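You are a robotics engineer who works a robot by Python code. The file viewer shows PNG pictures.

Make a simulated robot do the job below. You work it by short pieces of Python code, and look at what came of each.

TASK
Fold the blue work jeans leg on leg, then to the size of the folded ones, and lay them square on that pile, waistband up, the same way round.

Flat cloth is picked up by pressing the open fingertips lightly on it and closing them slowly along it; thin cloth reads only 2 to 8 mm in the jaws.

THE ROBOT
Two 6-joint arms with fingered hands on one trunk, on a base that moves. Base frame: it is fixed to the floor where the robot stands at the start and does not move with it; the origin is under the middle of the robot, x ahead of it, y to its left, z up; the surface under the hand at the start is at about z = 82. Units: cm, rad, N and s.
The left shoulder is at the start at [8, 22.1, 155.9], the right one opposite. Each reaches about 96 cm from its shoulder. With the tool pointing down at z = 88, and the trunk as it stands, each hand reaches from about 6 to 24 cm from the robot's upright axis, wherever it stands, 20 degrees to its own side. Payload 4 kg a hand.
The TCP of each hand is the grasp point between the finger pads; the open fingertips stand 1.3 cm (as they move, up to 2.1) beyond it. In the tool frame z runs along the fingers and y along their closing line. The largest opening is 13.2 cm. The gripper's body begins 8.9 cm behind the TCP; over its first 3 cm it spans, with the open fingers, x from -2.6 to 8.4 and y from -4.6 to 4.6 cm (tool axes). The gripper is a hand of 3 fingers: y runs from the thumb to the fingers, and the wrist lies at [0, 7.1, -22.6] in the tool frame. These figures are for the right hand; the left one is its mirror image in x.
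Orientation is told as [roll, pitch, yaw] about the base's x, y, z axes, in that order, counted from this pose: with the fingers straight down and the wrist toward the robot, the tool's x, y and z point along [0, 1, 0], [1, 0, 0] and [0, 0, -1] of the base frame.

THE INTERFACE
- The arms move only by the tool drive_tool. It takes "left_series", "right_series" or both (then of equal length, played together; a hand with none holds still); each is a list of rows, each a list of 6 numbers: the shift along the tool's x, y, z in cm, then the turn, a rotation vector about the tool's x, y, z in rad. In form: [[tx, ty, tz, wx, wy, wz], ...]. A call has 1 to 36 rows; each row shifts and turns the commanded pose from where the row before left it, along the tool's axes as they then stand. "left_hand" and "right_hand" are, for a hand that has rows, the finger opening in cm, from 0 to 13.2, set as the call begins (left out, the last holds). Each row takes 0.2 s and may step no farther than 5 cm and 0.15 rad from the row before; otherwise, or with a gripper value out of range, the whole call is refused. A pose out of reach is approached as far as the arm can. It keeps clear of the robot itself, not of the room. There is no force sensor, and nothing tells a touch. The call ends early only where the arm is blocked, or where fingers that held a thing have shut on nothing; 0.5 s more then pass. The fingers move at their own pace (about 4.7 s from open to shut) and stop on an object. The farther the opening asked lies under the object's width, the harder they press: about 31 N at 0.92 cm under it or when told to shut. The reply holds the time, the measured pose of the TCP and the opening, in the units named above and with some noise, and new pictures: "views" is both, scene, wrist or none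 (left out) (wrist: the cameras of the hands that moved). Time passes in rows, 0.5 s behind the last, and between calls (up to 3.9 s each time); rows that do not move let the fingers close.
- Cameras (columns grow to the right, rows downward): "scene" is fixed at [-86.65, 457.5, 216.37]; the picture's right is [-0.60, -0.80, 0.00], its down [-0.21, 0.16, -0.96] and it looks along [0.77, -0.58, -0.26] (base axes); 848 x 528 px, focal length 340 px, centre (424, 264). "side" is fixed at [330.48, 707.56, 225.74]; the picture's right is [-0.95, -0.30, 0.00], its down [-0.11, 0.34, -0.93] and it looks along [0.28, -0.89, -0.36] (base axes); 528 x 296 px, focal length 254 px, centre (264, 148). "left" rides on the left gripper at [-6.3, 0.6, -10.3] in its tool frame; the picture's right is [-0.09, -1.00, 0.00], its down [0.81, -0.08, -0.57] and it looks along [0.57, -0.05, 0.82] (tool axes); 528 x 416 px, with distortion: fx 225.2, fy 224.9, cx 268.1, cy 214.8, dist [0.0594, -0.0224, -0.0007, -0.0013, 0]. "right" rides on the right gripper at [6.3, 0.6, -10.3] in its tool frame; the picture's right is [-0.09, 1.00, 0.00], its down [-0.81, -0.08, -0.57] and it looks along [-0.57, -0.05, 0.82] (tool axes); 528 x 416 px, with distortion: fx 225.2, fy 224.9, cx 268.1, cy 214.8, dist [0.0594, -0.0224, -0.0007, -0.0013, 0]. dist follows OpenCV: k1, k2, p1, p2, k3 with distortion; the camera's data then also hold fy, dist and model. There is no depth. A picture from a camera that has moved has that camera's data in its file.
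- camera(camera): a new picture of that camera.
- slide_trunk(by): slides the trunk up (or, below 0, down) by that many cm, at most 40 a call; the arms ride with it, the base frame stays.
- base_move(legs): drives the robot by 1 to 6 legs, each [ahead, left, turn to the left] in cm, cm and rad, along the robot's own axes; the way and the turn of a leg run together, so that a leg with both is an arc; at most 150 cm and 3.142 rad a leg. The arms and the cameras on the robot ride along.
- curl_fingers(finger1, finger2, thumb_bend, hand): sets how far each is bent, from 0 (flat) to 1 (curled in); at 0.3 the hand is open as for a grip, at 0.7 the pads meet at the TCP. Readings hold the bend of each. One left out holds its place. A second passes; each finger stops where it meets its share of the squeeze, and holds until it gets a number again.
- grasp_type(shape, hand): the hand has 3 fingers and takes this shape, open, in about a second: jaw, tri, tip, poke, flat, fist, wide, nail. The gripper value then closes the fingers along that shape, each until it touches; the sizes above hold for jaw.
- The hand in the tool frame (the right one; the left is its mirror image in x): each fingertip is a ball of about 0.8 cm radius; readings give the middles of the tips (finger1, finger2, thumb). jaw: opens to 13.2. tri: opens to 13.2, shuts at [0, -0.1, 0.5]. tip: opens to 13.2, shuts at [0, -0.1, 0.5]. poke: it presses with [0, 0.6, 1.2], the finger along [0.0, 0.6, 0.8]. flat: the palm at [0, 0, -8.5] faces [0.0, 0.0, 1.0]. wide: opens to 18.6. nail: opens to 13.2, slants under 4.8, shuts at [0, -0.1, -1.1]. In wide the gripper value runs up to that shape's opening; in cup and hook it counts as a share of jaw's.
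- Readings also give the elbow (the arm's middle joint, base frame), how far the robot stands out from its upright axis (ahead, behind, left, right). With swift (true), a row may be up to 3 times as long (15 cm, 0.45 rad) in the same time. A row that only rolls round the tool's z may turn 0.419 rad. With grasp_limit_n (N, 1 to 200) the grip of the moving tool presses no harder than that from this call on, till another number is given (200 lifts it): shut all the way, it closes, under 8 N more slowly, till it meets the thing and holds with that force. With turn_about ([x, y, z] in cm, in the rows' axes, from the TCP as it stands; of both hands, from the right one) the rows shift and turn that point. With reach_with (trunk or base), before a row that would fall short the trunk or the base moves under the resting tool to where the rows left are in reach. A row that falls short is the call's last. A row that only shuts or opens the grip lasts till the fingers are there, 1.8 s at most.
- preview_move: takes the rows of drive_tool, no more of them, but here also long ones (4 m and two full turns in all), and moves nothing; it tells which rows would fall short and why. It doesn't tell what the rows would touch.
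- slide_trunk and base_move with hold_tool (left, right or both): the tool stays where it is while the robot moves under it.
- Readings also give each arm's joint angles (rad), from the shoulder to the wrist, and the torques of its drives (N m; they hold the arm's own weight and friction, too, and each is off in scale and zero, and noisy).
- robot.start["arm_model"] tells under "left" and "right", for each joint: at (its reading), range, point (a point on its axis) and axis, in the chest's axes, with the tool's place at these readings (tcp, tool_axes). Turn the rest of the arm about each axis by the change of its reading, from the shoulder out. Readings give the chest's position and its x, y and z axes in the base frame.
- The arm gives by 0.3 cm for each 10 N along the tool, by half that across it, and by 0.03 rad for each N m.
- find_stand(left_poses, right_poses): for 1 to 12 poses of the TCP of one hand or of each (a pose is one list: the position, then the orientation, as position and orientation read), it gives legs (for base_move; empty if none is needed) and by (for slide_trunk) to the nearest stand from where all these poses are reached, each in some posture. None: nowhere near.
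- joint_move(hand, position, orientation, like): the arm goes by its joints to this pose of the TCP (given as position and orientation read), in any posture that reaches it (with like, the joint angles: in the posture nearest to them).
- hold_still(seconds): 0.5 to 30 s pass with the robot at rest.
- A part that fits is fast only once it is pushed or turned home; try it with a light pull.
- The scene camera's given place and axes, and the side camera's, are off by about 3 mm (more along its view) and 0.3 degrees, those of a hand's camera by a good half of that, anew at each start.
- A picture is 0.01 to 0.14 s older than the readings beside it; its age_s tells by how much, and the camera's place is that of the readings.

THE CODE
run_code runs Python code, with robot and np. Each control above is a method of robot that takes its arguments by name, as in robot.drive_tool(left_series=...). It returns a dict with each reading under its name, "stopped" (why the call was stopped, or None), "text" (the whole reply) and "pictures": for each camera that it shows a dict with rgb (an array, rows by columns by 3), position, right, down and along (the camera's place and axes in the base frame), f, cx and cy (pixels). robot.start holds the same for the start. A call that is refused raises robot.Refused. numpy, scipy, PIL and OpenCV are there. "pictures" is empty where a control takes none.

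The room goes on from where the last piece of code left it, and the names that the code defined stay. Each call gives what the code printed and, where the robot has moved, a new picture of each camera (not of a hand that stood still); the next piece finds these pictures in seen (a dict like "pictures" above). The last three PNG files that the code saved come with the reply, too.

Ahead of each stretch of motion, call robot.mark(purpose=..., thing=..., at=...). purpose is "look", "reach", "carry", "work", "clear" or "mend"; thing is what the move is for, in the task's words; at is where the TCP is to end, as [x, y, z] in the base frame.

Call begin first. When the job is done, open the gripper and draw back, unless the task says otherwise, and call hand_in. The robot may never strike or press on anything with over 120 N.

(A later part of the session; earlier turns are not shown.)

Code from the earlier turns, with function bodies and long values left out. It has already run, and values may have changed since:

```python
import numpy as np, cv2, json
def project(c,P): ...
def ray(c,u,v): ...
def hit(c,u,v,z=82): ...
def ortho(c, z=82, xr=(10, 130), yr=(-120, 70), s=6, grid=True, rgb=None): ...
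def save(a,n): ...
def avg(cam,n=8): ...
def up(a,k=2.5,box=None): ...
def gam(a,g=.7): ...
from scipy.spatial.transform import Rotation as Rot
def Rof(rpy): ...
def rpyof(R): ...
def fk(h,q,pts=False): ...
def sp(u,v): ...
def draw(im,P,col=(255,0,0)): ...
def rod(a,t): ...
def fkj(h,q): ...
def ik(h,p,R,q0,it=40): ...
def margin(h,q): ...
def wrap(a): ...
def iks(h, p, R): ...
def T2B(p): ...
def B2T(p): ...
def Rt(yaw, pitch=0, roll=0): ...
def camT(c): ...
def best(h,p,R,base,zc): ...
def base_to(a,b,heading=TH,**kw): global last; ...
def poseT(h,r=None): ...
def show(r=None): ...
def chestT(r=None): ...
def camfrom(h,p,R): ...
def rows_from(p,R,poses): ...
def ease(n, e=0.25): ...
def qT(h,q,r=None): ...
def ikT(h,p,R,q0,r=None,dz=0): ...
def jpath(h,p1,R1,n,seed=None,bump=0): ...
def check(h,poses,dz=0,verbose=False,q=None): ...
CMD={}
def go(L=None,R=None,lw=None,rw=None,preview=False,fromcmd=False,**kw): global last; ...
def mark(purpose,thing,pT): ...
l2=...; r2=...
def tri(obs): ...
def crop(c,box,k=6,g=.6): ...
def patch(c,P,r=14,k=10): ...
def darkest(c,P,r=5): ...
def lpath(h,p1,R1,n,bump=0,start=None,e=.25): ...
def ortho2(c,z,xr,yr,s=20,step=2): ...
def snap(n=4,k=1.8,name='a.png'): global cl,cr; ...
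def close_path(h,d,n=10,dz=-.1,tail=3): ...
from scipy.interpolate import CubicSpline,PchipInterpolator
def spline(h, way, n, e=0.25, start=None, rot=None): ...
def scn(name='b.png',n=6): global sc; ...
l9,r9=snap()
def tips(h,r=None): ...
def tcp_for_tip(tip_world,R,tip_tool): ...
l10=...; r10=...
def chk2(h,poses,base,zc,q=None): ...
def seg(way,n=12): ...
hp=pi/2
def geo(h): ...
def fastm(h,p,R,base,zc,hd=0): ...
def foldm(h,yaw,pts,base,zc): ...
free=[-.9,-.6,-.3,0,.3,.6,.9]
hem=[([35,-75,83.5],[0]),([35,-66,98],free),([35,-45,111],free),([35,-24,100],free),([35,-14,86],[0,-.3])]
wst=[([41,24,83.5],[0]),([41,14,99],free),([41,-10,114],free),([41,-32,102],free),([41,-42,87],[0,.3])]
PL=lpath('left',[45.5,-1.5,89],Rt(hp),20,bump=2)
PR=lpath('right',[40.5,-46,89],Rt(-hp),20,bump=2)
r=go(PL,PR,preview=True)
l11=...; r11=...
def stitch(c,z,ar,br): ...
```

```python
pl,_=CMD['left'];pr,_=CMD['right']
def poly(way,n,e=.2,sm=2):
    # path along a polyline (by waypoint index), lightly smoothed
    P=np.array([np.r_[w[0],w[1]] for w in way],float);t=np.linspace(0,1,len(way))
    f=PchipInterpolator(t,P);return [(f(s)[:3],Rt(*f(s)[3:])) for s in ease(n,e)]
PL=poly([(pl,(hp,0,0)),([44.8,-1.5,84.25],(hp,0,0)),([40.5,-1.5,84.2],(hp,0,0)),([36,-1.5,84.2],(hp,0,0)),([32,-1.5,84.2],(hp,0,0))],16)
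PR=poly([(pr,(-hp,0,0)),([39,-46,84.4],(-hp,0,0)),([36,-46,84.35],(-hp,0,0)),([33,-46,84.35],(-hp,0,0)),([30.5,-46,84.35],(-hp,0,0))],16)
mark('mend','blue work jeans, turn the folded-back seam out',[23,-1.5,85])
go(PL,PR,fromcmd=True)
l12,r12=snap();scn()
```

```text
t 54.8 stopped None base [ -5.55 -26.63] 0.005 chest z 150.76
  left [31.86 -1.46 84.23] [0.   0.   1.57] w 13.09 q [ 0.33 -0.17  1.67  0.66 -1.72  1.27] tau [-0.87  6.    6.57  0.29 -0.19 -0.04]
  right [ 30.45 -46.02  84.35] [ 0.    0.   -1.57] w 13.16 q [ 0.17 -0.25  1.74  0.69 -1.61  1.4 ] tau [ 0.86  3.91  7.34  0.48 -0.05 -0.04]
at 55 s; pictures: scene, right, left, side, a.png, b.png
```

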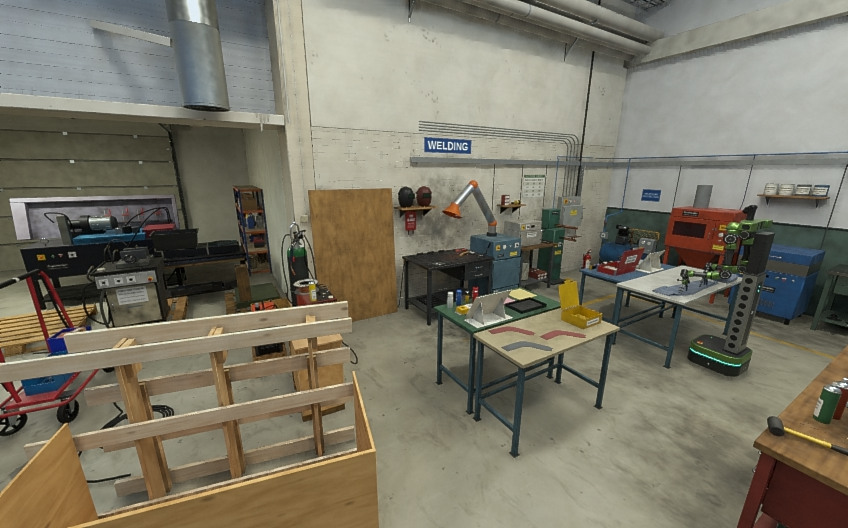

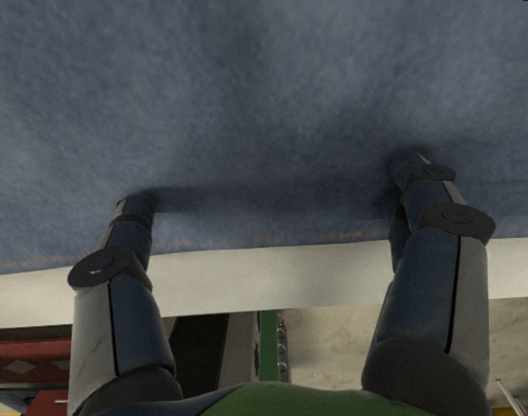

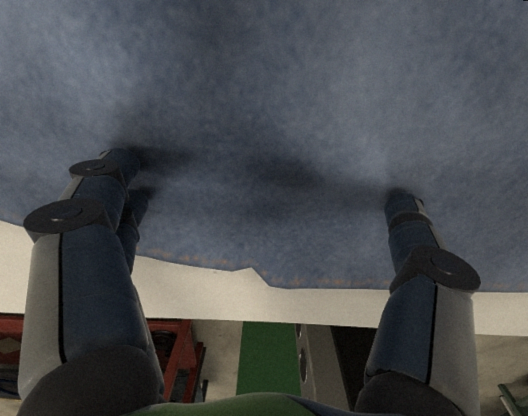

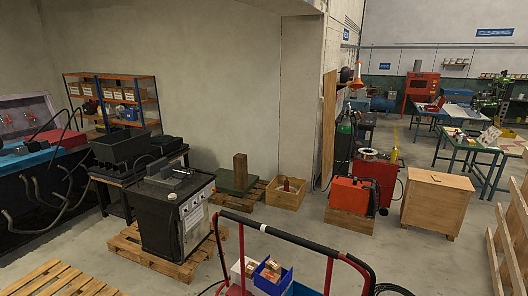

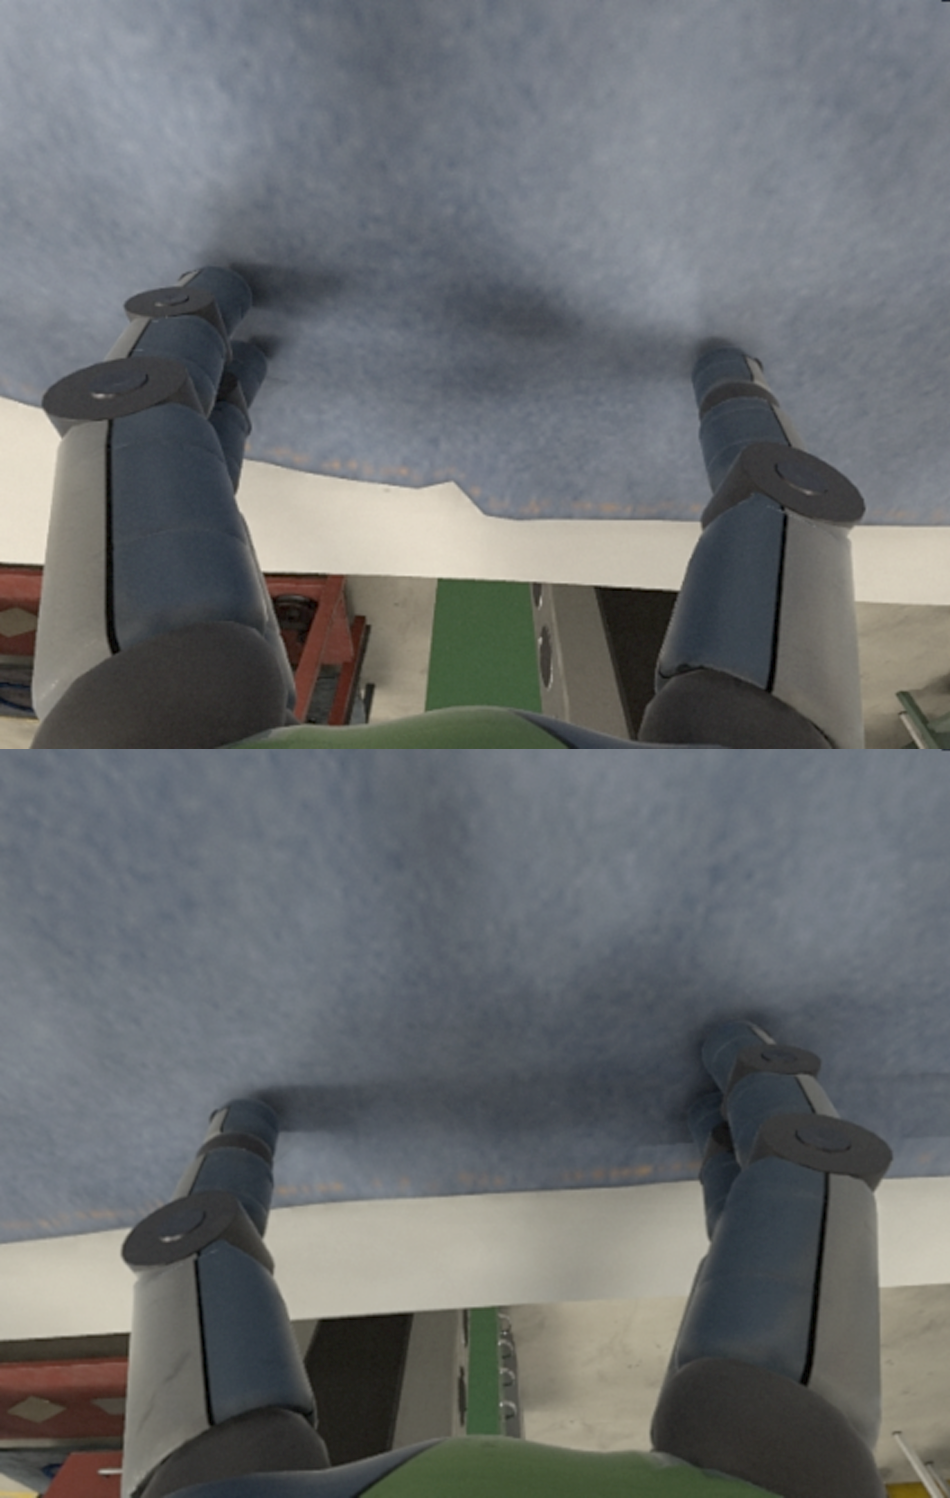

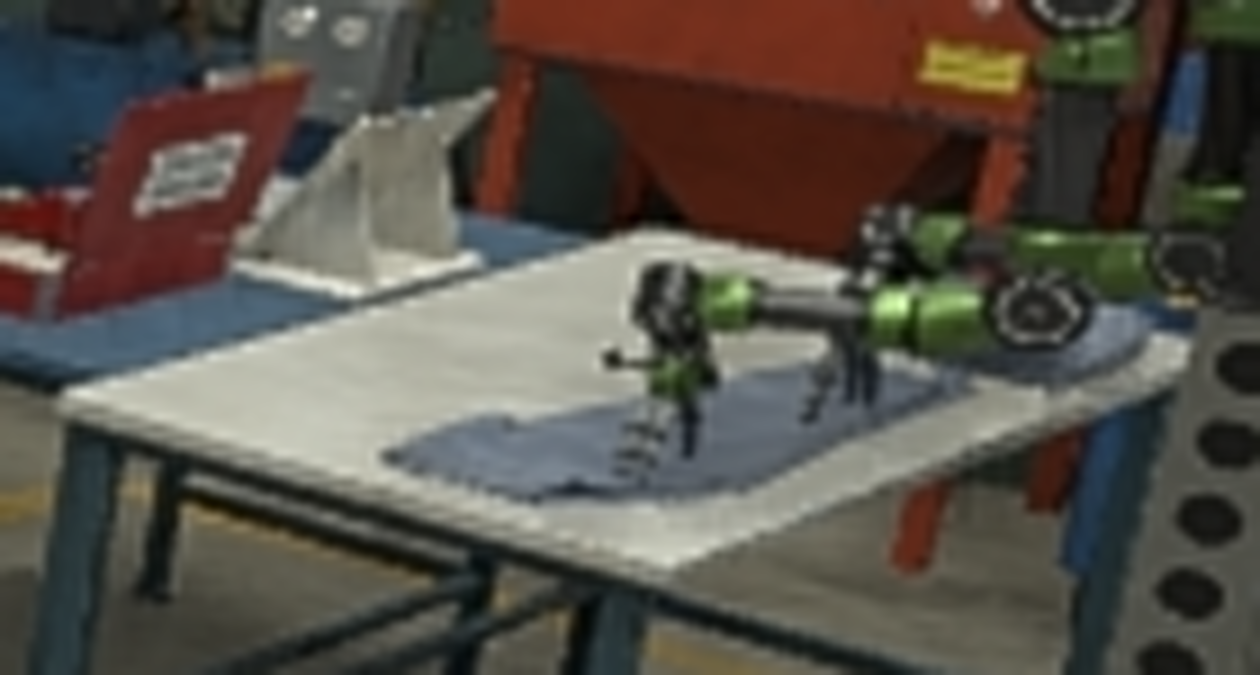

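```python
pl,_=CMD['left'];pr,_=CMD['right']
PL=spline('left',[(pl,(hp,0,0)),([33,1,90],(hp,0,0)),([39,9,96],(hp+.1,0,0)),([44,17,99],(hp+.25,0,.1))],14)
PR=spline('right',[(pr,(-hp,0,0)),([31.5,-49,90],(-hp,0,0)),([35,-60,95],(-hp-.1,0,0)),([39,-71,97],(-hp-.25,0,-.1))],14)
check('left',PL);check('right',PR)
r=go(PL,PR,fromcmd=True,preview=True)
if 'every row' in r['text']:
    mark('reach','blue work jeans, hems',[35,-75,83.5])
    go(PL,PR,fromcmd=True,lw=7,rw=7)
    l13,r13=snap();scn()
    save(np.hstack([ortho2(l13,83,(18,58),(-22,32),12),ortho2(r13,83,(18,58),(-92,-38),12)]),'c.png')
```

```text
left min margin -0.02 at row 9 max dq 0.07 end q [ 0.57  0.28  1.58  0.63 -1.97  1.46] min z 84.6
right min margin -0.04 at row 9 max dq 0.07 end q [ 0.66  0.18  1.66  0.62 -2.    1.38] min z 84.8
left 14 max step 3.28 0.047
right 14 max step 3.56 0.047
left hand would fall short: row 9 (row 9: joint 5 at its end (1 is at the shoulder); short by 2.2 cm and 0.017 rad; another posture of the arm reaches the last pose; with reach_with the robot looks for a place from which the rows are in reach)
right hand would fall short: row 9, 10 (row 9: joint 5 at its end (1 is at the shoulder); short by 1.1 cm and 0.0 rad; another posture of the arm reaches the last pose; with reach_with the robot looks for a place from which the rows are in reach)
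left fingertips at the last pose, as now bent (base frame): [[45.7, 19.6, 99.3], [43.3, 19.2, 99.2], [46.6, 4.7, 97.9]]
right fingertips at the last pose, as now bent (base frame): [[29.3, -82.2, 97.3], [27.1, -81.4, 97.3], [33.5, -67.9, 96.0]]
at 55 s; pictures: scene, side
```

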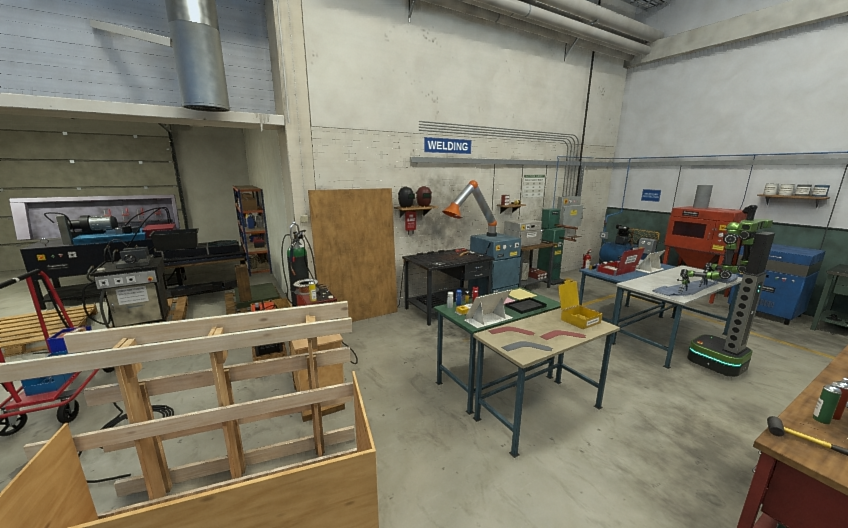

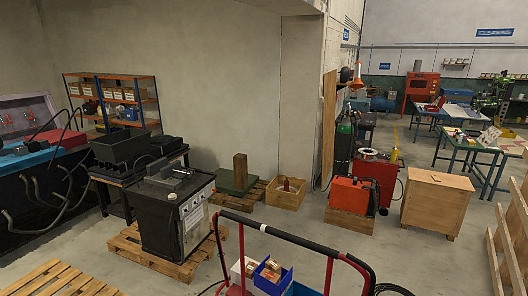

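```python
PL=spline('left',[(pl,(hp,0,0)),([33,1,89],(hp+.05,0,.03)),([38.5,9,93.5],(hp+.2,0,.1)),([43,17,96],(hp+.3,0,.15))],14)
PR=spline('right',[(pr,(-hp,0,0)),([31.5,-49,89],(-hp-.05,0,-.03)),([35,-60,92.5],(-hp-.2,0,-.1)),([38,-71,94],(-hp-.3,0,-.15))],14)
check('left',PL);check('right',PR)
r=go(PL,PR,fromcmd=True,preview=True)
if 'every row' in r['text']:
    mark('reach','blue work jeans, hems',[35,-75,83.5])
    go(PL,PR,fromcmd=True,lw=7,rw=7)
    l13,r13=snap();scn()
    save(np.hstack([ortho2(l13,83,(18,58),(-22,32),12),ortho2(r13,83,(18,58),(-92,-38),12)]),'c.png')
```

```text
left min margin 0.13 at row 9 max dq 0.05 end q [ 0.56  0.22  1.58  0.57 -1.87  1.45] min z 84.6
right min margin 0.11 at row 13 max dq 0.07 end q [ 0.65  0.12  1.65  0.56 -1.89  1.35] min z 84.7
left 14 max step 3.02 0.05
right 14 max step 3.43 0.05
every row is in reach
left fingertips at the last pose, as now bent (base frame): [[44.3, 19.7, 96.7], [42.0, 19.2, 96.6], [46.0, 4.9, 94.6]]
right fingertips at the last pose, as now bent (base frame): [[28.0, -82.0, 94.7], [25.8, -81.0, 94.6], [32.8, -68.0, 92.6]]
t 58.1 stopped None base [ -5.55 -26.63] 0.005 chest z 150.76
  left [42.89 17.02 96.03] [-0.04 -0.14  1.87] w 6.95 q [ 0.57  0.21  1.61  0.58 -1.89  1.44] tau [-1.58 13.56  7.11  0.18  0.03 -0.04]
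  right [ 37.97 -70.99  94.05] [ 0.04 -0.14 -1.87] w 6.9 q [ 0.66  0.11  1.67  0.57 -1.91  1.35] tau [ 0.33 11.9   7.52  0.29  0.14  0.01]
at 58 s; pictures: scene, right, left, side, a.png, b.png, c.png
```

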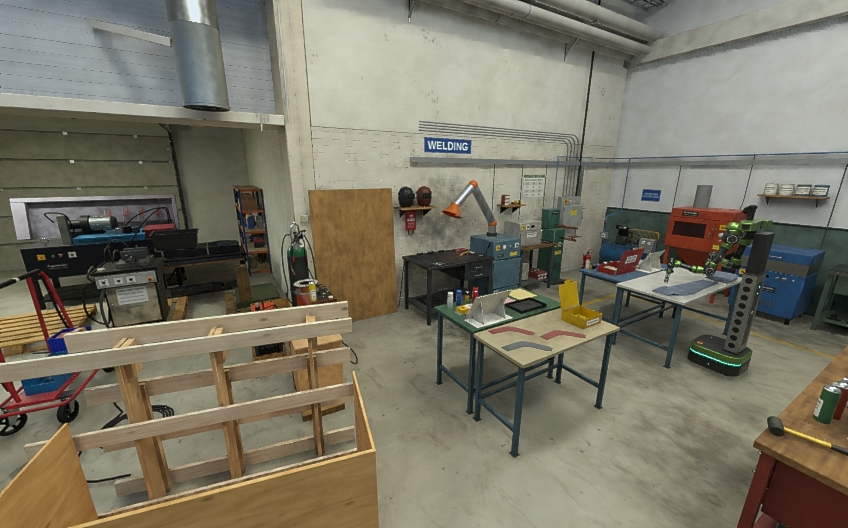

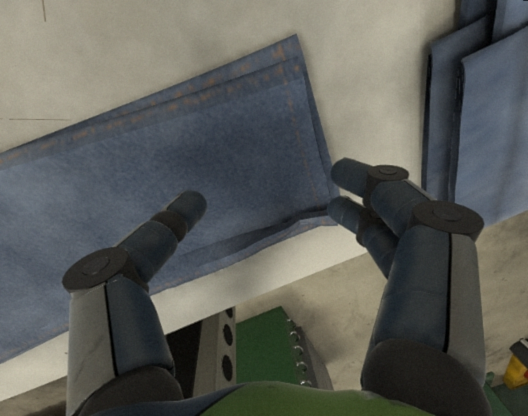

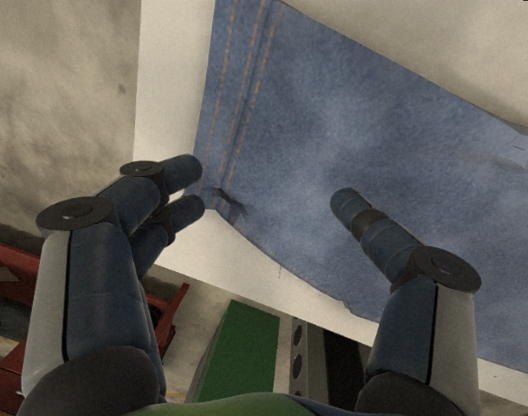

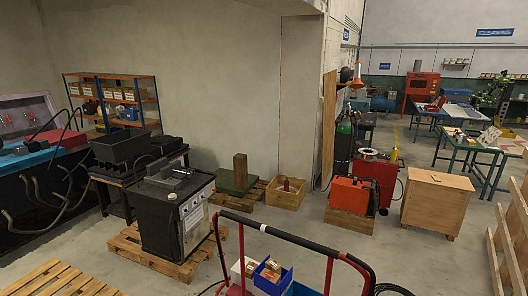

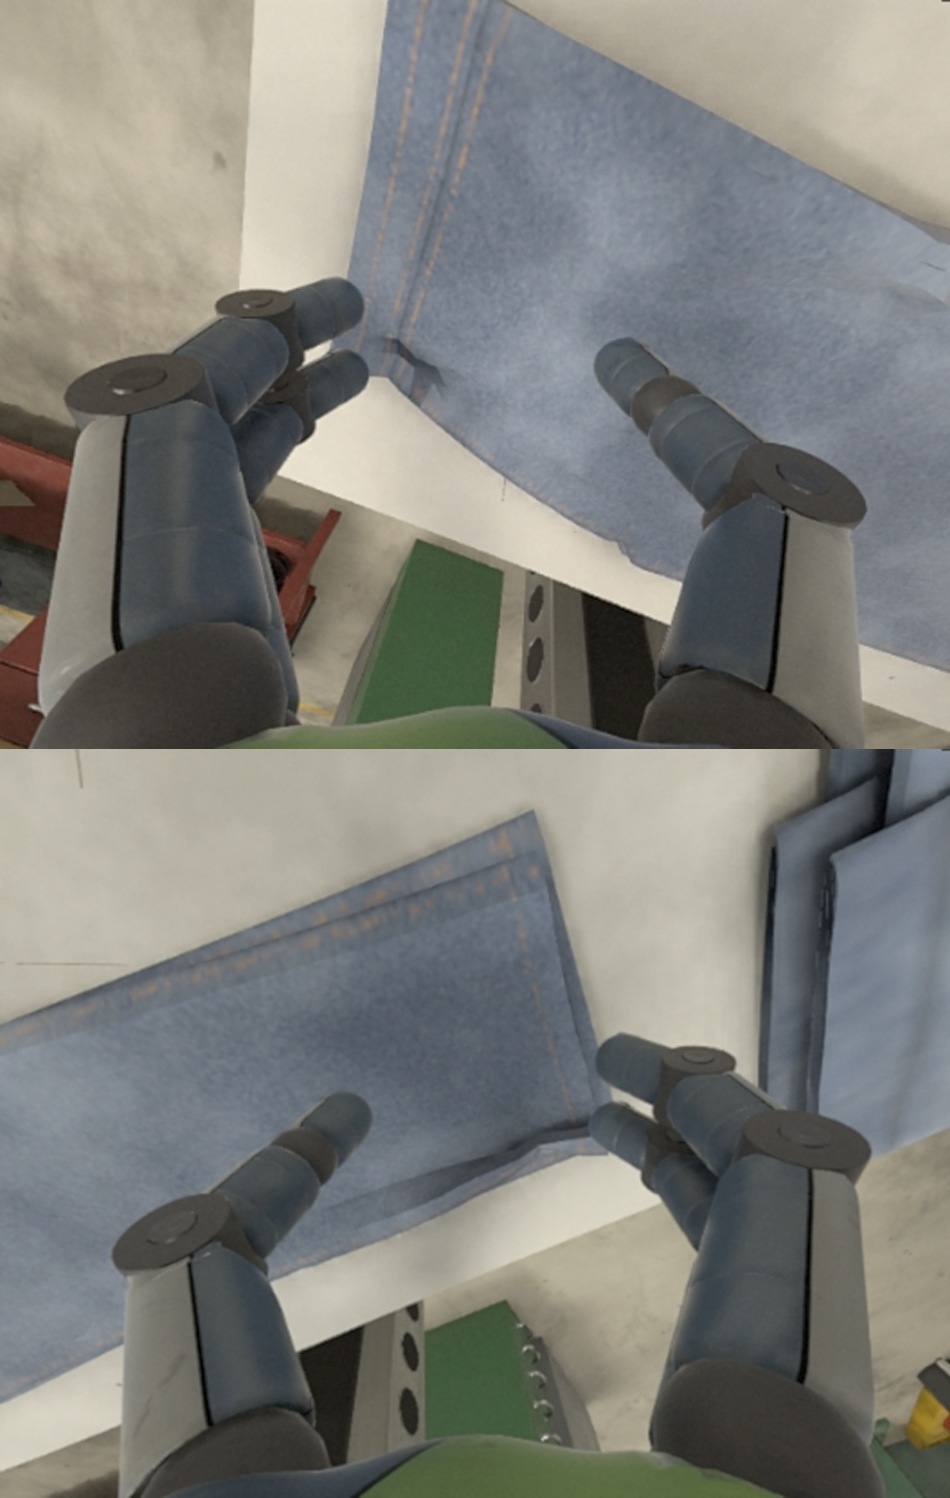

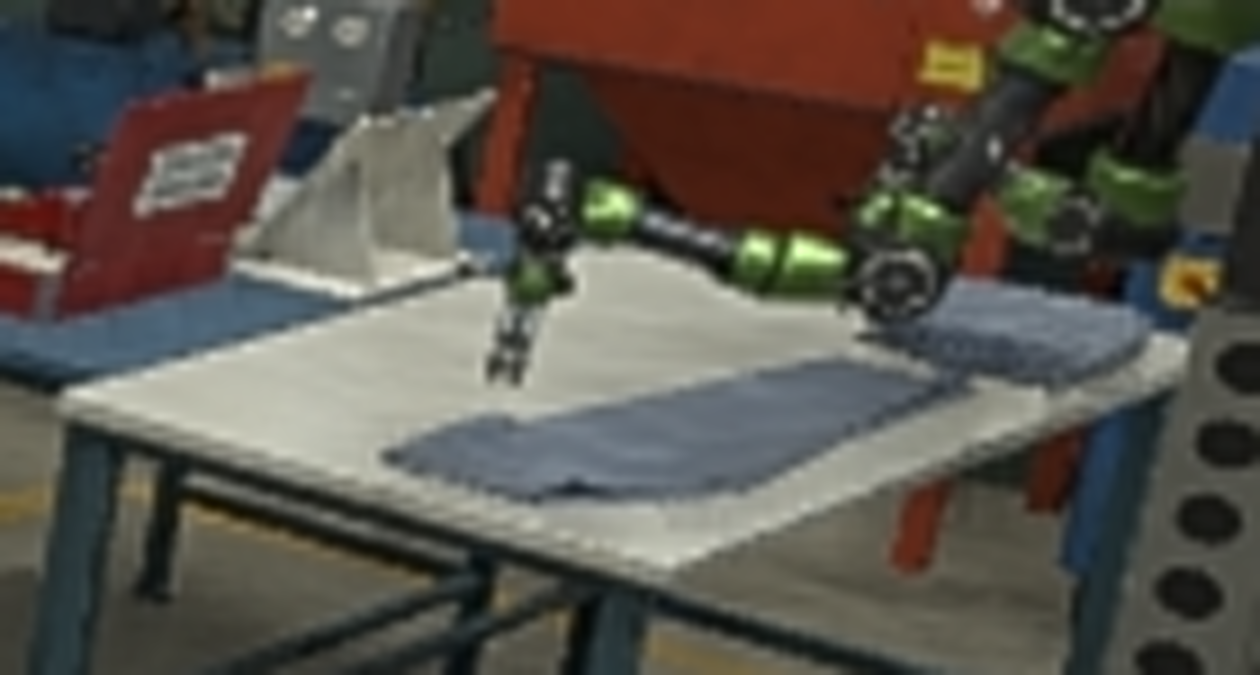

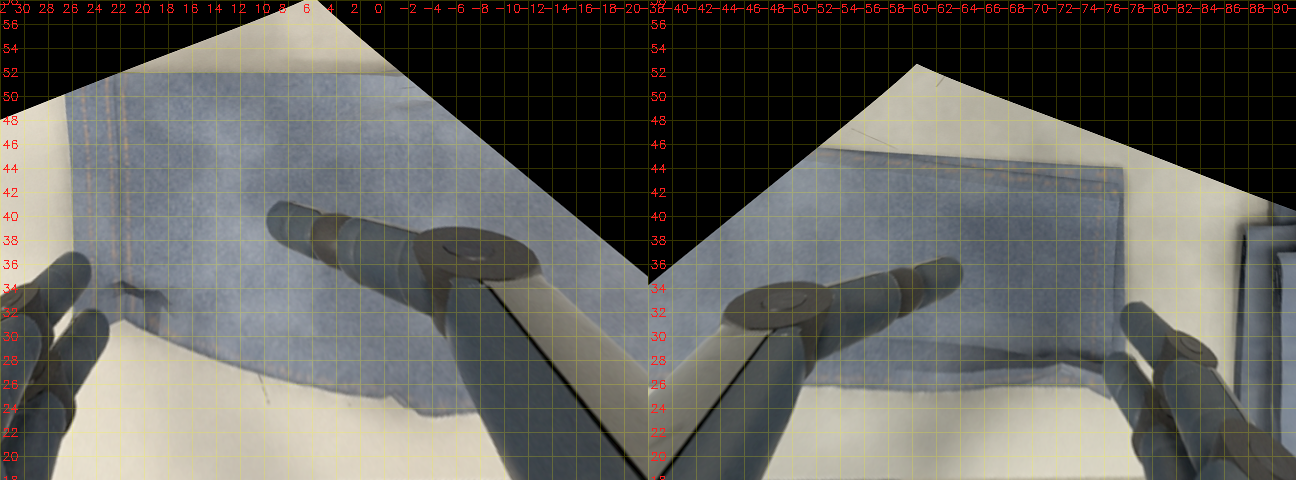

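```python
save(crop(r13,(400,0,528,240),5),'a.png')
def pm(h,P,base,zc,hd=0): return min(fastm(h,p,R,base,zc,hd)[0] for p,R in P)
def hempath(yaw,r,zt=108): return poly([([34.8,-72.5,83.6],(yaw,0,0)),([34.8,-61,97],(yaw,0,r[0])),([34.8,-46,zt],(yaw,0,r[1])),([34.8,-32,98],(yaw,0,r[2])),([34.8,-19.5,86.5],(yaw,0,r[3]))],12,e=0)
for h,yaw in (('right',-hp),('left',hp),('right',hp)):
  for r in ((0,0,0,0),(0,0,-.15,-.3),(.3,.3,.1,-.2),(-.3,-.4,-.4,-.3)):
    P=hempath(yaw,r);res=[]
    for ba in (5,-5.5,-15):
        for bb in (-6,-16,-26.6,-36,-46,-56,-66):
            for zc in (145,151,157.5): res.append((round(float(pm(h,P,(ba,bb),zc)),2),ba,bb,zc))
    res.sort(reverse=True);print(h,round(yaw,1),r,res[:3],[x for x in res if x[1]==-5.5 and x[2]==-26.6][:1])
```

```text
right -1.6 (0, 0, 0, 0) [(0.33, -5.5, -46, 157.5), (0.31, 5, -46, 157.5), (0.29, 5, -56, 151)] [(-0.03, -5.5, -26.6, 157.5)]
right -1.6 (0, 0, -0.15, -0.3) [(0.31, 5, -46, 157.5), (0.18, 5, -56, 145), (0.18, -5.5, -46, 151)] [(-0.03, -5.5, -26.6, 157.5)]
right -1.6 (0.3, 0.3, 0.1, -0.2) [(0.18, 5, -46, 157.5), (0.14, 5, -56, 145), (0.14, -5.5, -46, 151)] [(-0.12, -5.5, -26.6, 157.5)]
right -1.6 (-0.3, -0.4, -0.4, -0.3) [(0.21, 5, -46, 157.5), (0.17, 5, -36, 157.5), (0.12, -5.5, -36, 157.5)] [(0.04, -5.5, -26.6, 157.5)]
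left 1.6 (0, 0, 0, 0) [(0.43, 5, -36, 157.5), (0.34, -5.5, -46, 157.5), (0.32, -5.5, -36, 151)] [(-1.22, -5.5, -26.6, 145)]
left 1.6 (0, 0, -0.15, -0.3) [(0.34, 5, -36, 157.5), (0.29, -5.5, -36, 151), (0.26, 5, -26.6, 145)] [(-1.22, -5.5, -26.6, 145)]
left 1.6 (0.3, 0.3, 0.1, -0.2) [(0.24, -5.5, -46, 157.5), (0.16, 5, -46, 157.5), (0.16, -15, -56, 157.5)] [(-1.44, -5.5, -26.6, 145)]
left 1.6 (-0.3, -0.4, -0.4, -0.3) [(0.34, 5, -36, 157.5), (0.29, 5, -26.6, 145), (0.29, -5.5, -36, 151)] [(-1.05, -5.5, -26.6, 145)]
right 1.6 (0, 0, 0, 0) [(0.27, -5.5, -6, 157.5), (0.27, -15, -6, 157.5), (0.23, 5, -6, 157.5)] [(-0.11, -5.5, -26.6, 157.5)]
right 1.6 (0, 0, -0.15, -0.3) [(0.27, -15, -6, 157.5), (0.16, -5.5, -6, 157.5), (0.14, -15, -6, 151)] [(-0.25, -5.5, -26.6, 151)]
right 1.6 (0.3, 0.3, 0.1, -0.2) [(0.2, -5.5, -6, 157.5), (0.1, -5.5, -16, 157.5), (0.09, 5, -6, 157.5)] [(-0.21, -5.5, -26.6, 151)]
right 1.6 (-0.3, -0.4, -0.4, -0.3) [(0.21, -15, -6, 157.5), (0.11, -5.5, -6, 157.5), (0.11, -15, -6, 151)] [(-0.31, -5.5, -26.6, 151)]
at 58 s; pictures: a.png
```

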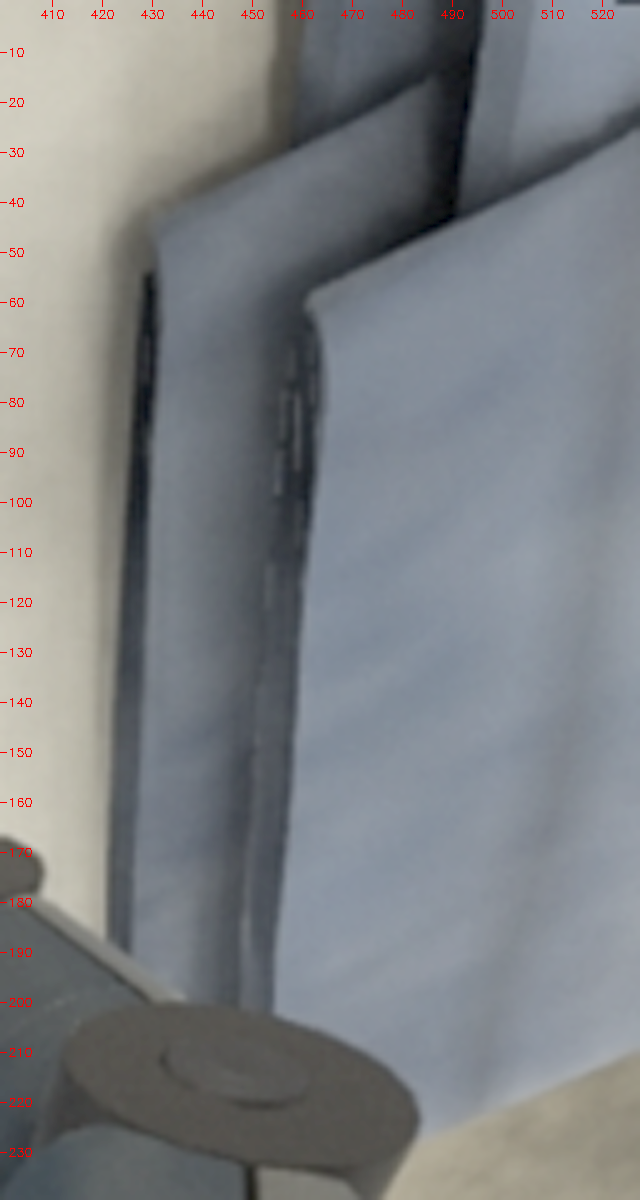

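```python
print('top waist far corner',tri([(r2,247,258),(r13,461,59),(l2,209.5,391.5)]))
print('low waist far corner',tri([(r2,239.5,252.5),(r13,431,43)]))
for z in (85,85.5,86,86.5): print(z,'knee fold top pair',hit(r13,495,10,z),hit(r2,212,244.5,z))
for z in (82.5,83,83.5): print(z,'knee fold low pair',hit(r13,459,10,z),hit(r2,206.5,238,z))
scp=camT(sc)
im=up(sc['rgb'],14,(695,262,750,292)).copy()
for z,col in ((86,(255,0,0)),(87.5,(0,255,0))):
    P=[hit(r2,u,v,z) for u,v in [(169.5,8),(351,21),(338,250),(248,258),(190,100),(169.5,8)]]
    q=((project(scp,P)-[695,262]+.5)*14).astype(int)
    for a,b in zip(q[:-1],q[1:]): cv2.line(im,tuple(map(int,a)),tuple(map(int,b)),col,1)
save(im,'b.png')
save(ortho2(r2,86.5,(12,54),(-130,-82),22),'a.png')
```

```text
top waist far corner (array([ 37.83, -87.99,  86.49]), [[1.2, 1.3], [7.8, -0.4], [1.0, -1.4]])
low waist far corner (array([ 39.27, -87.61,  83.26]), [[0.1, -0.0], [-0.0, -0.3]])
85 knee fold top pair [ 39.8  -91.07  85.  ] [ 44.57 -90.8   85.  ]
85.5 knee fold top pair [ 39.9  -90.58  85.5 ] [ 44.54 -91.08  85.5 ]
86 knee fold top pair [ 40.   -90.09  86.  ] [ 44.5  -91.37  86.  ]
86.5 knee fold top pair [ 40.11 -89.6   86.5 ] [ 44.47 -91.65  86.5 ]
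82.5 knee fold low pair [ 40.44 -90.44  82.5 ] [ 45.73 -90.9   82.5 ]
83 knee fold low pair [ 40.52 -90.02  83.  ] [ 45.68 -91.17  83.  ]
83.5 knee fold low pair [ 40.59 -89.6   83.5 ] [ 45.64 -91.44  83.5 ]
at 58 s; pictures: b.png, a.png
```

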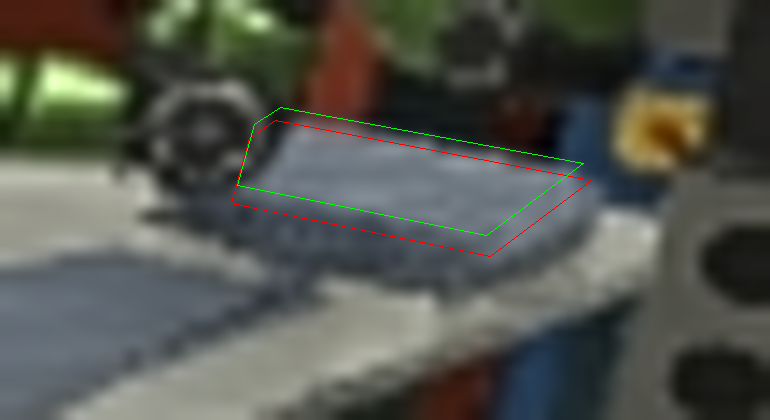

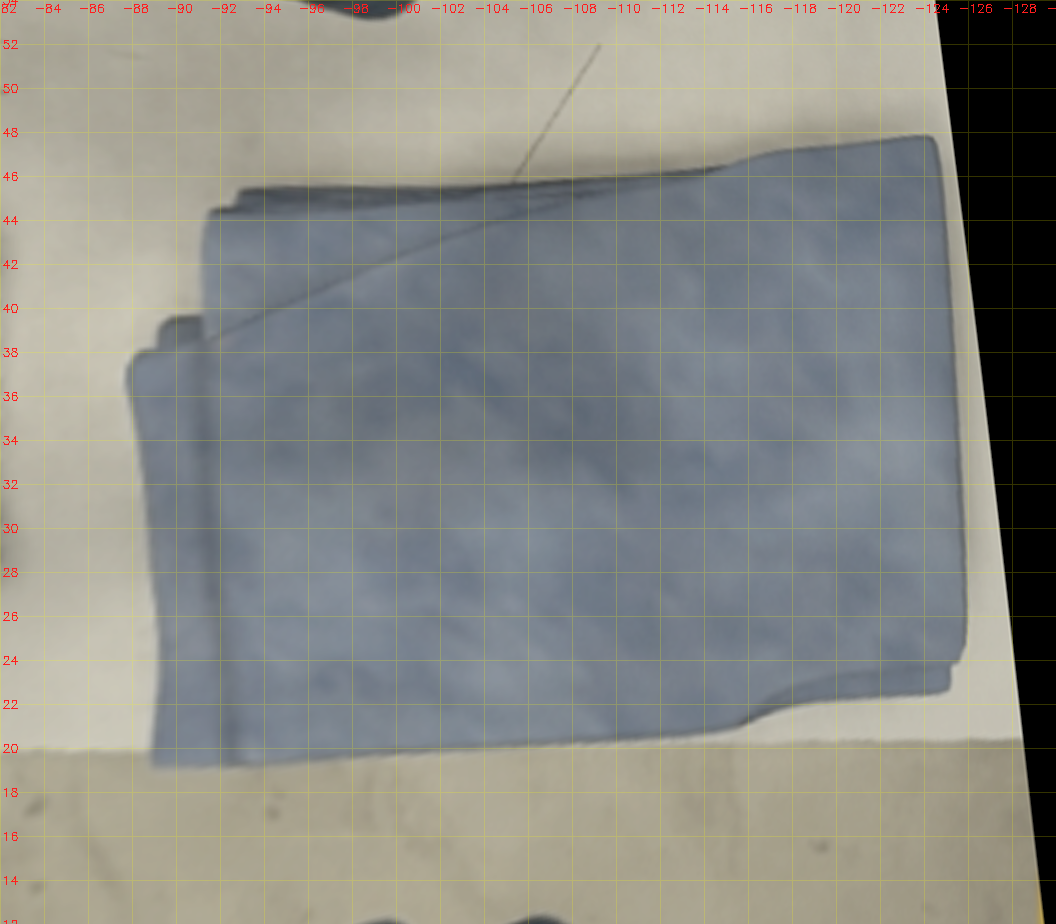

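```python
def wpath(yaw,r,zt=112): return poly([([41.5,23,83.6],(yaw,0,0)),([41.5,8,99],(yaw,0,r[0])),([41.5,-11,zt],(yaw,0,r[1])),([41.5,-27,101],(yaw,0,r[2])),([41.5,-43,87.5],(yaw,0,r[3]))],12,e=0)
for h,yaw in (('left',-hp),('left',hp),('right',-hp)):
  for r in ((0,0,0,0),(0,0,.15,.3),(-.3,-.3,-.1,.2),(.3,.4,.4,.3),(0,-.4,-.4,-.2)):
    P=wpath(yaw,r);res=[]
    for ba in (11,4,-5.5,-15):
        for bb in (4,-6,-16,-26.6,-36,-46,-56):
            for zc in (145,151,157.5): res.append((round(float(pm(h,P,(ba,bb),zc)),2),ba,bb,zc))
    res.sort(reverse=True);print(h,round(yaw,1),r,res[:3],[x for x in res if x[2]==-46][:1])
def Rc(yaw,tilt):
    # fingers lean toward the azimuth 'yaw' (thumb underneath)
    return rod(np.array([0,0,1.]),yaw)@Rot.from_euler('y',-tilt).as_matrix()@Rof([0,0,0])
for base in ((4,-46),(-5.5,-46),(-15,-46),(-5.5,-60),(-15,-60)):
  for zc in (145,157.5):
    print(base,zc,[round(float(fastm('right',p,Rc(y,t),base,zc)[0]),2) for p,y,t in [([39,-44,84],hp,0),([39,-44,84],hp,.7),([39,-28,105],hp,.7),([39,-14,122],hp,1.1),([45,-60,128],0,1.2),([33,-120,124],-hp,1.1),([33,-105,108],-hp,.9),([33,-90,90],-hp,.9)]])
```

```text
left -1.6 (0, 0, 0, 0) [(0.25, 4, -56, 157.5), (0.21, 11, -56, 157.5), (0.1, 4, -56, 151)] [(0.09, -5.5, -46, 157.5)]
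left -1.6 (0, 0, 0.15, 0.3) [(0.1, 4, -56, 157.5), (0.07, -5.5, -46, 157.5), (0.0, 11, -56, 157.5)] [(0.07, -5.5, -46, 157.5)]
left -1.6 (-0.3, -0.3, -0.1, 0.2) [(0.07, 11, -56, 157.5), (0.05, -5.5, -46, 157.5), (0.04, 4, -46, 157.5)] [(0.05, -5.5, -46, 157.5)]
left -1.6 (0.3, 0.4, 0.4, 0.3) [(0.06, 4, -56, 157.5), (0.06, -5.5, -56, 151), (0.02, -5.5, -46, 157.5)] [(0.02, -5.5, -46, 157.5)]
left -1.6 (0, -0.4, -0.4, -0.2) [(0.09, 11, -56, 157.5), (0.09, 4, -56, 157.5), (0.04, 11, -46, 157.5)] [(0.04, 11, -46, 157.5)]
left 1.6 (0, 0, 0, 0) [(0.14, 11, -6, 151), (0.13, 4, -16, 157.5), (0.08, 11, -16, 157.5)] [(-0.45, -5.5, -46, 145)]
left 1.6 (0, 0, 0.15, 0.3) [(0.08, 11, -16, 157.5), (0.02, 11, -6, 145), (-0.02, 4, -16, 151)] [(-0.45, -5.5, -46, 145)]
left 1.6 (-0.3, -0.3, -0.1, 0.2) [(-0.06, 11, -6, 145), (-0.06, -5.5, -26.6, 157.5), (-0.09, 11, -16, 157.5)] [(-0.57, 4, -46, 145)]
left 1.6 (0.3, 0.4, 0.4, 0.3) [(0.06, 11, -16, 157.5), (-0.0, 11, -26.6, 157.5), (-0.04, 4, -26.6, 157.5)] [(-0.22, 4, -46, 157.5)]
left 1.6 (0, -0.4, -0.4, -0.2) [(0.19, 4, -6, 151), (0.14, 11, -6, 151), (0.11, 4, -16, 157.5)] [(-0.41, -5.5, -46, 145)]
right -1.6 (0, 0, 0, 0) [(0.28, 11, -16, 157.5), (0.16, 4, -16, 151), (0.14, 11, -16, 151)] [(-2.7, 11, -46, 145)]
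right -1.6 (0, 0, 0.15, 0.3) [(0.07, 11, -16, 157.5), (0.03, -5.5, -16, 145), (0.02, 4, -16, 151)] [(-2.7, 11, -46, 145)]
right -1.6 (-0.3, -0.3, -0.1, 0.2) [(0.08, 4, -6, 157.5), (-0.01, 11, -6, 157.5), (-0.01, 4, -16, 151)] [(-2.96, 11, -46, 145)]
right -1.6 (0.3, 0.4, 0.4, 0.3) [(0.13, 11, -26.6, 145), (0.07, -5.5, -6, 157.5), (0.06, 11, -16, 157.5)] [(-2.49, 11, -46, 145)]
right -1.6 (0, -0.4, -0.4, -0.2) [(0.11, 11, -16, 157.5), (0.06, 11, -6, 157.5), (0.04, 4, -6, 157.5)] [(-2.7, 11, -46, 145)]
(4, -46) 145 [-0.13, 0.38, -0.21, -0.11, -0.57, -0.23, -0.14, 0.39]
(4, -46) 157.5 [0.23, 0.75, 0.15, 0.2, -0.16, 0.11, 0.25, 0.74]
(-5.5, -46) 145 [0.0, 0.38, -0.13, -0.03, -0.42, -0.16, -0.12, 0.32]
(-5.5, -46) 157.5 [0.4, 0.78, 0.2, 0.25, 0.05, 0.14, 0.24, 0.68]
(-15, -46) 145 [0.18, 0.46, -0.01, 0.09, -0.27, -0.07, -0.06, 0.32]
(-15, -46) 157.5 [-1.34, 0.53, 0.31, 0.35, 0.12, 0.2, 0.27, 0.7]
(-5.5, -60) 145 [0.1, 0.43, 0.04, 0.24, -0.35, -0.36, -0.22, 0.23]
(-5.5, -60) 157.5 [-1.52, 0.69, 0.37, 0.51, 0.03, -0.02, 0.17, 0.59]
(-15, -60) 145 [-1.31, 0.56, 0.2, 0.43, -0.21, -0.26, -0.17, 0.25]
(-15, -60) 157.5 [-2.02, -1.31, 0.46, 0.44, 0.12, 0.02, 0.18, 0.63]
at 58 s; pictures: none, as the robot has not moved
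```

```python
last=robot.slide_trunk(by=6.7,hold_tool='right');show()
base_to(-3,-47.5,hold_tool='right');show()
PL=jpath('left',[41.5,21,93],Rt(-hp),26,seed=[.7,.7,0,.8,-.6,-1.2,-1.8])
PR=lpath('right',[35,-75.1,87.5],Rt(-hp,0,.055),14)
PR=PR+[PR[-1]]*(len(PL)-len(PR))
check('left',PL,verbose=False);check('right',PR)
r=go(PL,PR,preview=True)
```

```text
t 60.0 stopped None base [ -5.55 -26.63] 0.005 chest z 157.44
  left [ 42.88  17.01 102.7 ] [-0.05 -0.15  1.87] w 6.95 q [ 0.57  0.21  1.61  0.57 -1.88  1.44] tau [-0.62 13.58  7.01  0.21 -0.18  0.02]
  right [ 38.02 -71.    94.04] [ 0.04 -0.14 -1.87] w 6.9 q [ 0.66  0.11  1.48  0.54 -1.74  1.25] tau [-0.07 11.76  7.06  0.39  0.06 -0.01]
t 64.7 stopped None base [ -3.16 -47.11] 0.0 chest z 157.44
  left [ 45.6   -3.91 102.71] [-0.04 -0.14  1.87] w 6.95 q [ 0.57  0.21  1.61  0.57 -1.88  1.44] tau [-0.87 13.9   6.58  0.24  0.   -0.05]
  right [ 37.9  -70.79  94.07] [ 0.04 -0.14 -1.88] w 6.9 q [ 0.15 -0.18  1.79  0.55 -1.49  1.69] tau [0.52 5.56 7.48 0.42 0.21 0.  ]
left min margin 0.14 at row 0 max dq 0.17 end q [ 0.82  0.48  0.89 -0.59 -0.92 -2.13] min z 93.0
right min margin 0.29 at row 13 max dq 0.05 end q [ 0.43 -0.08  1.46  0.68 -1.72  1.12] min z 87.5
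left 26 max step 2.4 0.197
right 26 max step 0.73 0.032
every row is in reach
left fingertips at the last pose, as now bent (base frame): [[41.9, 12.1, 92.5], [44.3, 11.8, 92.5], [44.1, 20.6, 92.6]]
right fingertips at the last pose, as now bent (base frame): [[27.1, -82.9, 86.8], [24.8, -82.6, 86.8], [26.9, -74.2, 87.4]]
at 65 s; pictures: scene, left, side
```

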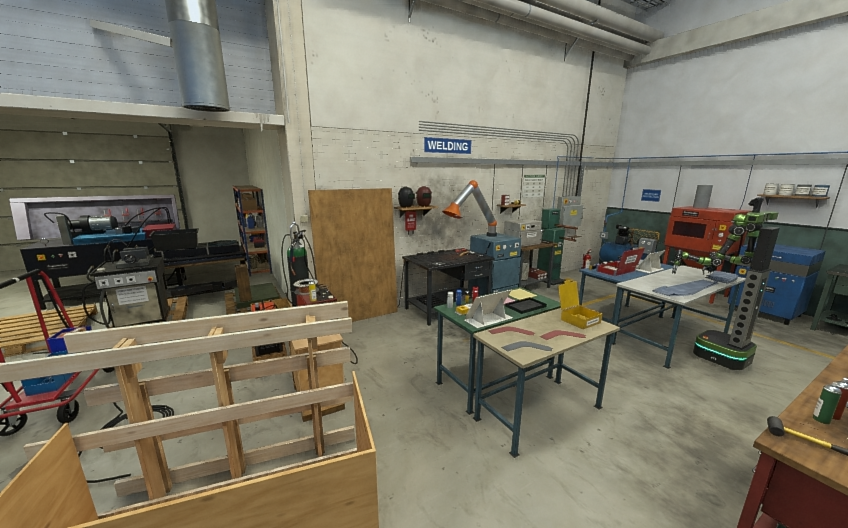

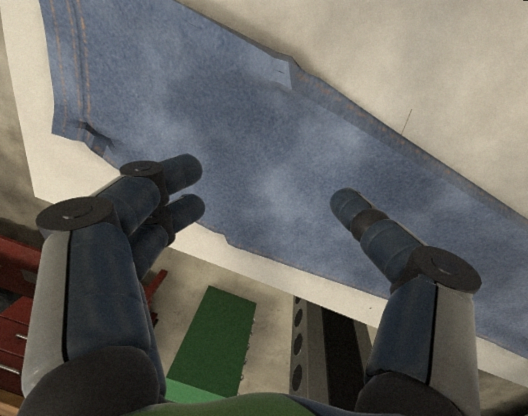

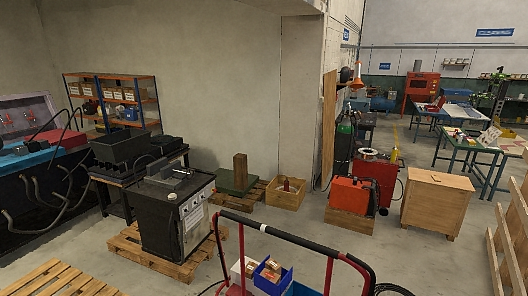

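```python
r14=camT(avg('right',4));l14=camT(avg('left',4))
save(np.hstack([ortho2(r14,82.5,(20,50),(-90,-60),20),ortho2(r13,82.5,(20,50),(-90,-60),20)]),'a.png')
save(ortho2(l14,83,(18,58),(-40,32),16),'b.png')
```

```text
at 65 s; pictures: a.png, b.png
```

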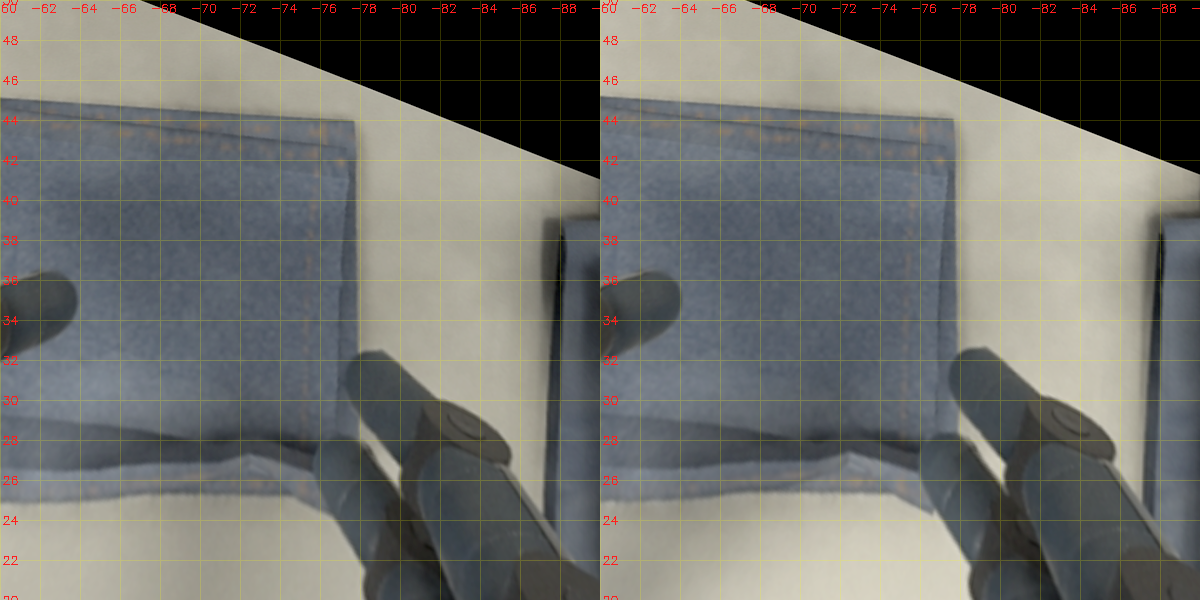

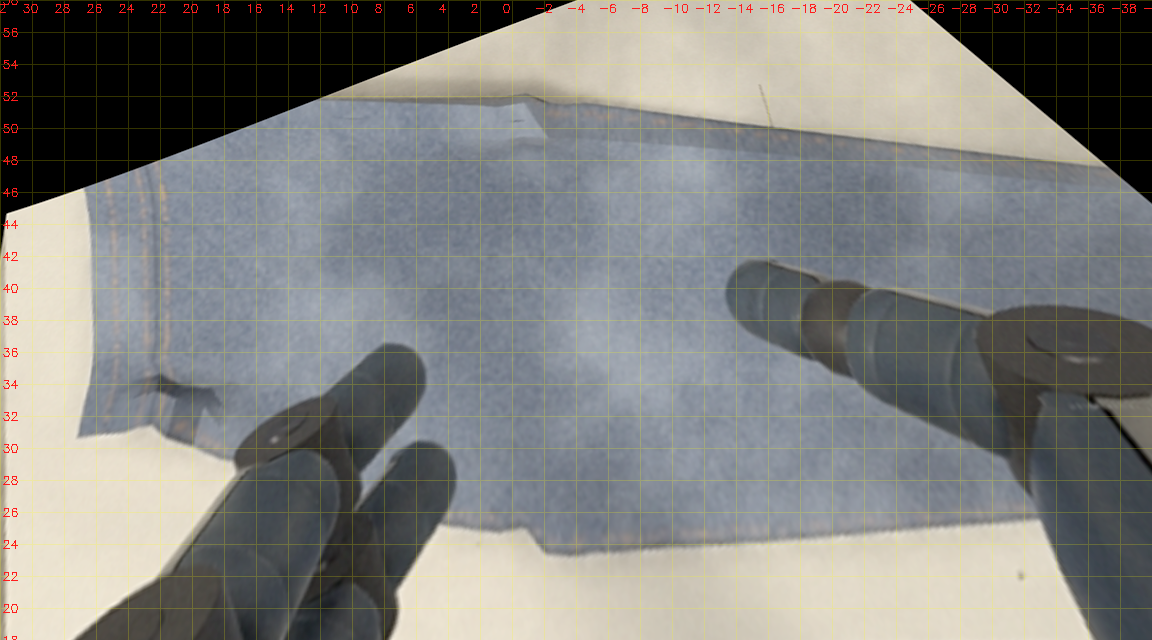

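```python
def jpath2(h,p1,R1,n,seed,e=.15):
    p0,Rs=poseT(h);q0,_=ikT(h,p0,Rs,last[h+'_joint angles']);q1,er=ikT(h,p1,R1,seed);assert er<.1
    return [qT(h,q0+(q1-q0)*s) for s in ease(n,e)]
PL=jpath2('left',[41.5,21,93],Rt(-hp),33,[.7,.7,0,.8,-.6,-1.2,-1.8])
pr,Rr=poseT('right')
PR=lpath('right',[35,-75.25,87],Rt(-hp,0,.055),33,e=.3)
zz=np.r_[np.zeros(22),ease(11,.4)]
PR=[(p-[0,0,3.55*z],R) for (p,R),z in zip(PR,zz)]
check('left',PL);check('right',PR)
r=go(PL,PR,preview=True)
mark('reach','blue work jeans, hems',PR[-1][0])
go(PL,PR,lw=6,rw=6)
l15,r15=snap();print(tips('right'))
```

```text
left min margin 0.14 at row 0 max dq 0.12 end q [ 0.82  0.48  0.89 -0.59 -0.92 -2.13] min z 93.0
right min margin 0.35 at row 24 max dq 0.03 end q [ 0.44 -0.03  1.28  0.67 -1.62  1.03] min z 83.4
left 33 max step 1.92 0.146
right 33 max step 0.7 0.014
every row is in reach
left fingertips at the last pose, as now bent (base frame): [[41.9, 12.1, 92.5], [44.3, 11.8, 92.5], [44.1, 20.6, 92.6]]
right fingertips at the last pose, as now bent (base frame): [[27.1, -83.1, 82.7], [24.7, -82.8, 82.7], [26.9, -74.3, 83.3]]
t 72.7 stopped None base [ -3.16 -47.1 ] 0.0 chest z 157.44
  left [41.5  20.96 92.98] [ 0.   -0.   -1.57] w 5.98 q [ 0.82  0.47  0.92 -0.58 -0.92 -2.14] tau [-1.07 18.31  7.32 -0.54  0.12  0.1 ]
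  right [ 35.03 -75.25  83.63] [-0.01  0.05 -1.57] w 6.04 q [ 0.44 -0.04  1.31  0.67 -1.63  1.04] tau [ 0.92  5.45  5.58 -0.14 -0.06  0.02]
[[ 36.18 -78.87  82.91]
 [ 33.85 -79.03  83.02]
 [ 34.95 -71.27  83.42]]
at 73 s; pictures: scene, right, left, side, a.png
```

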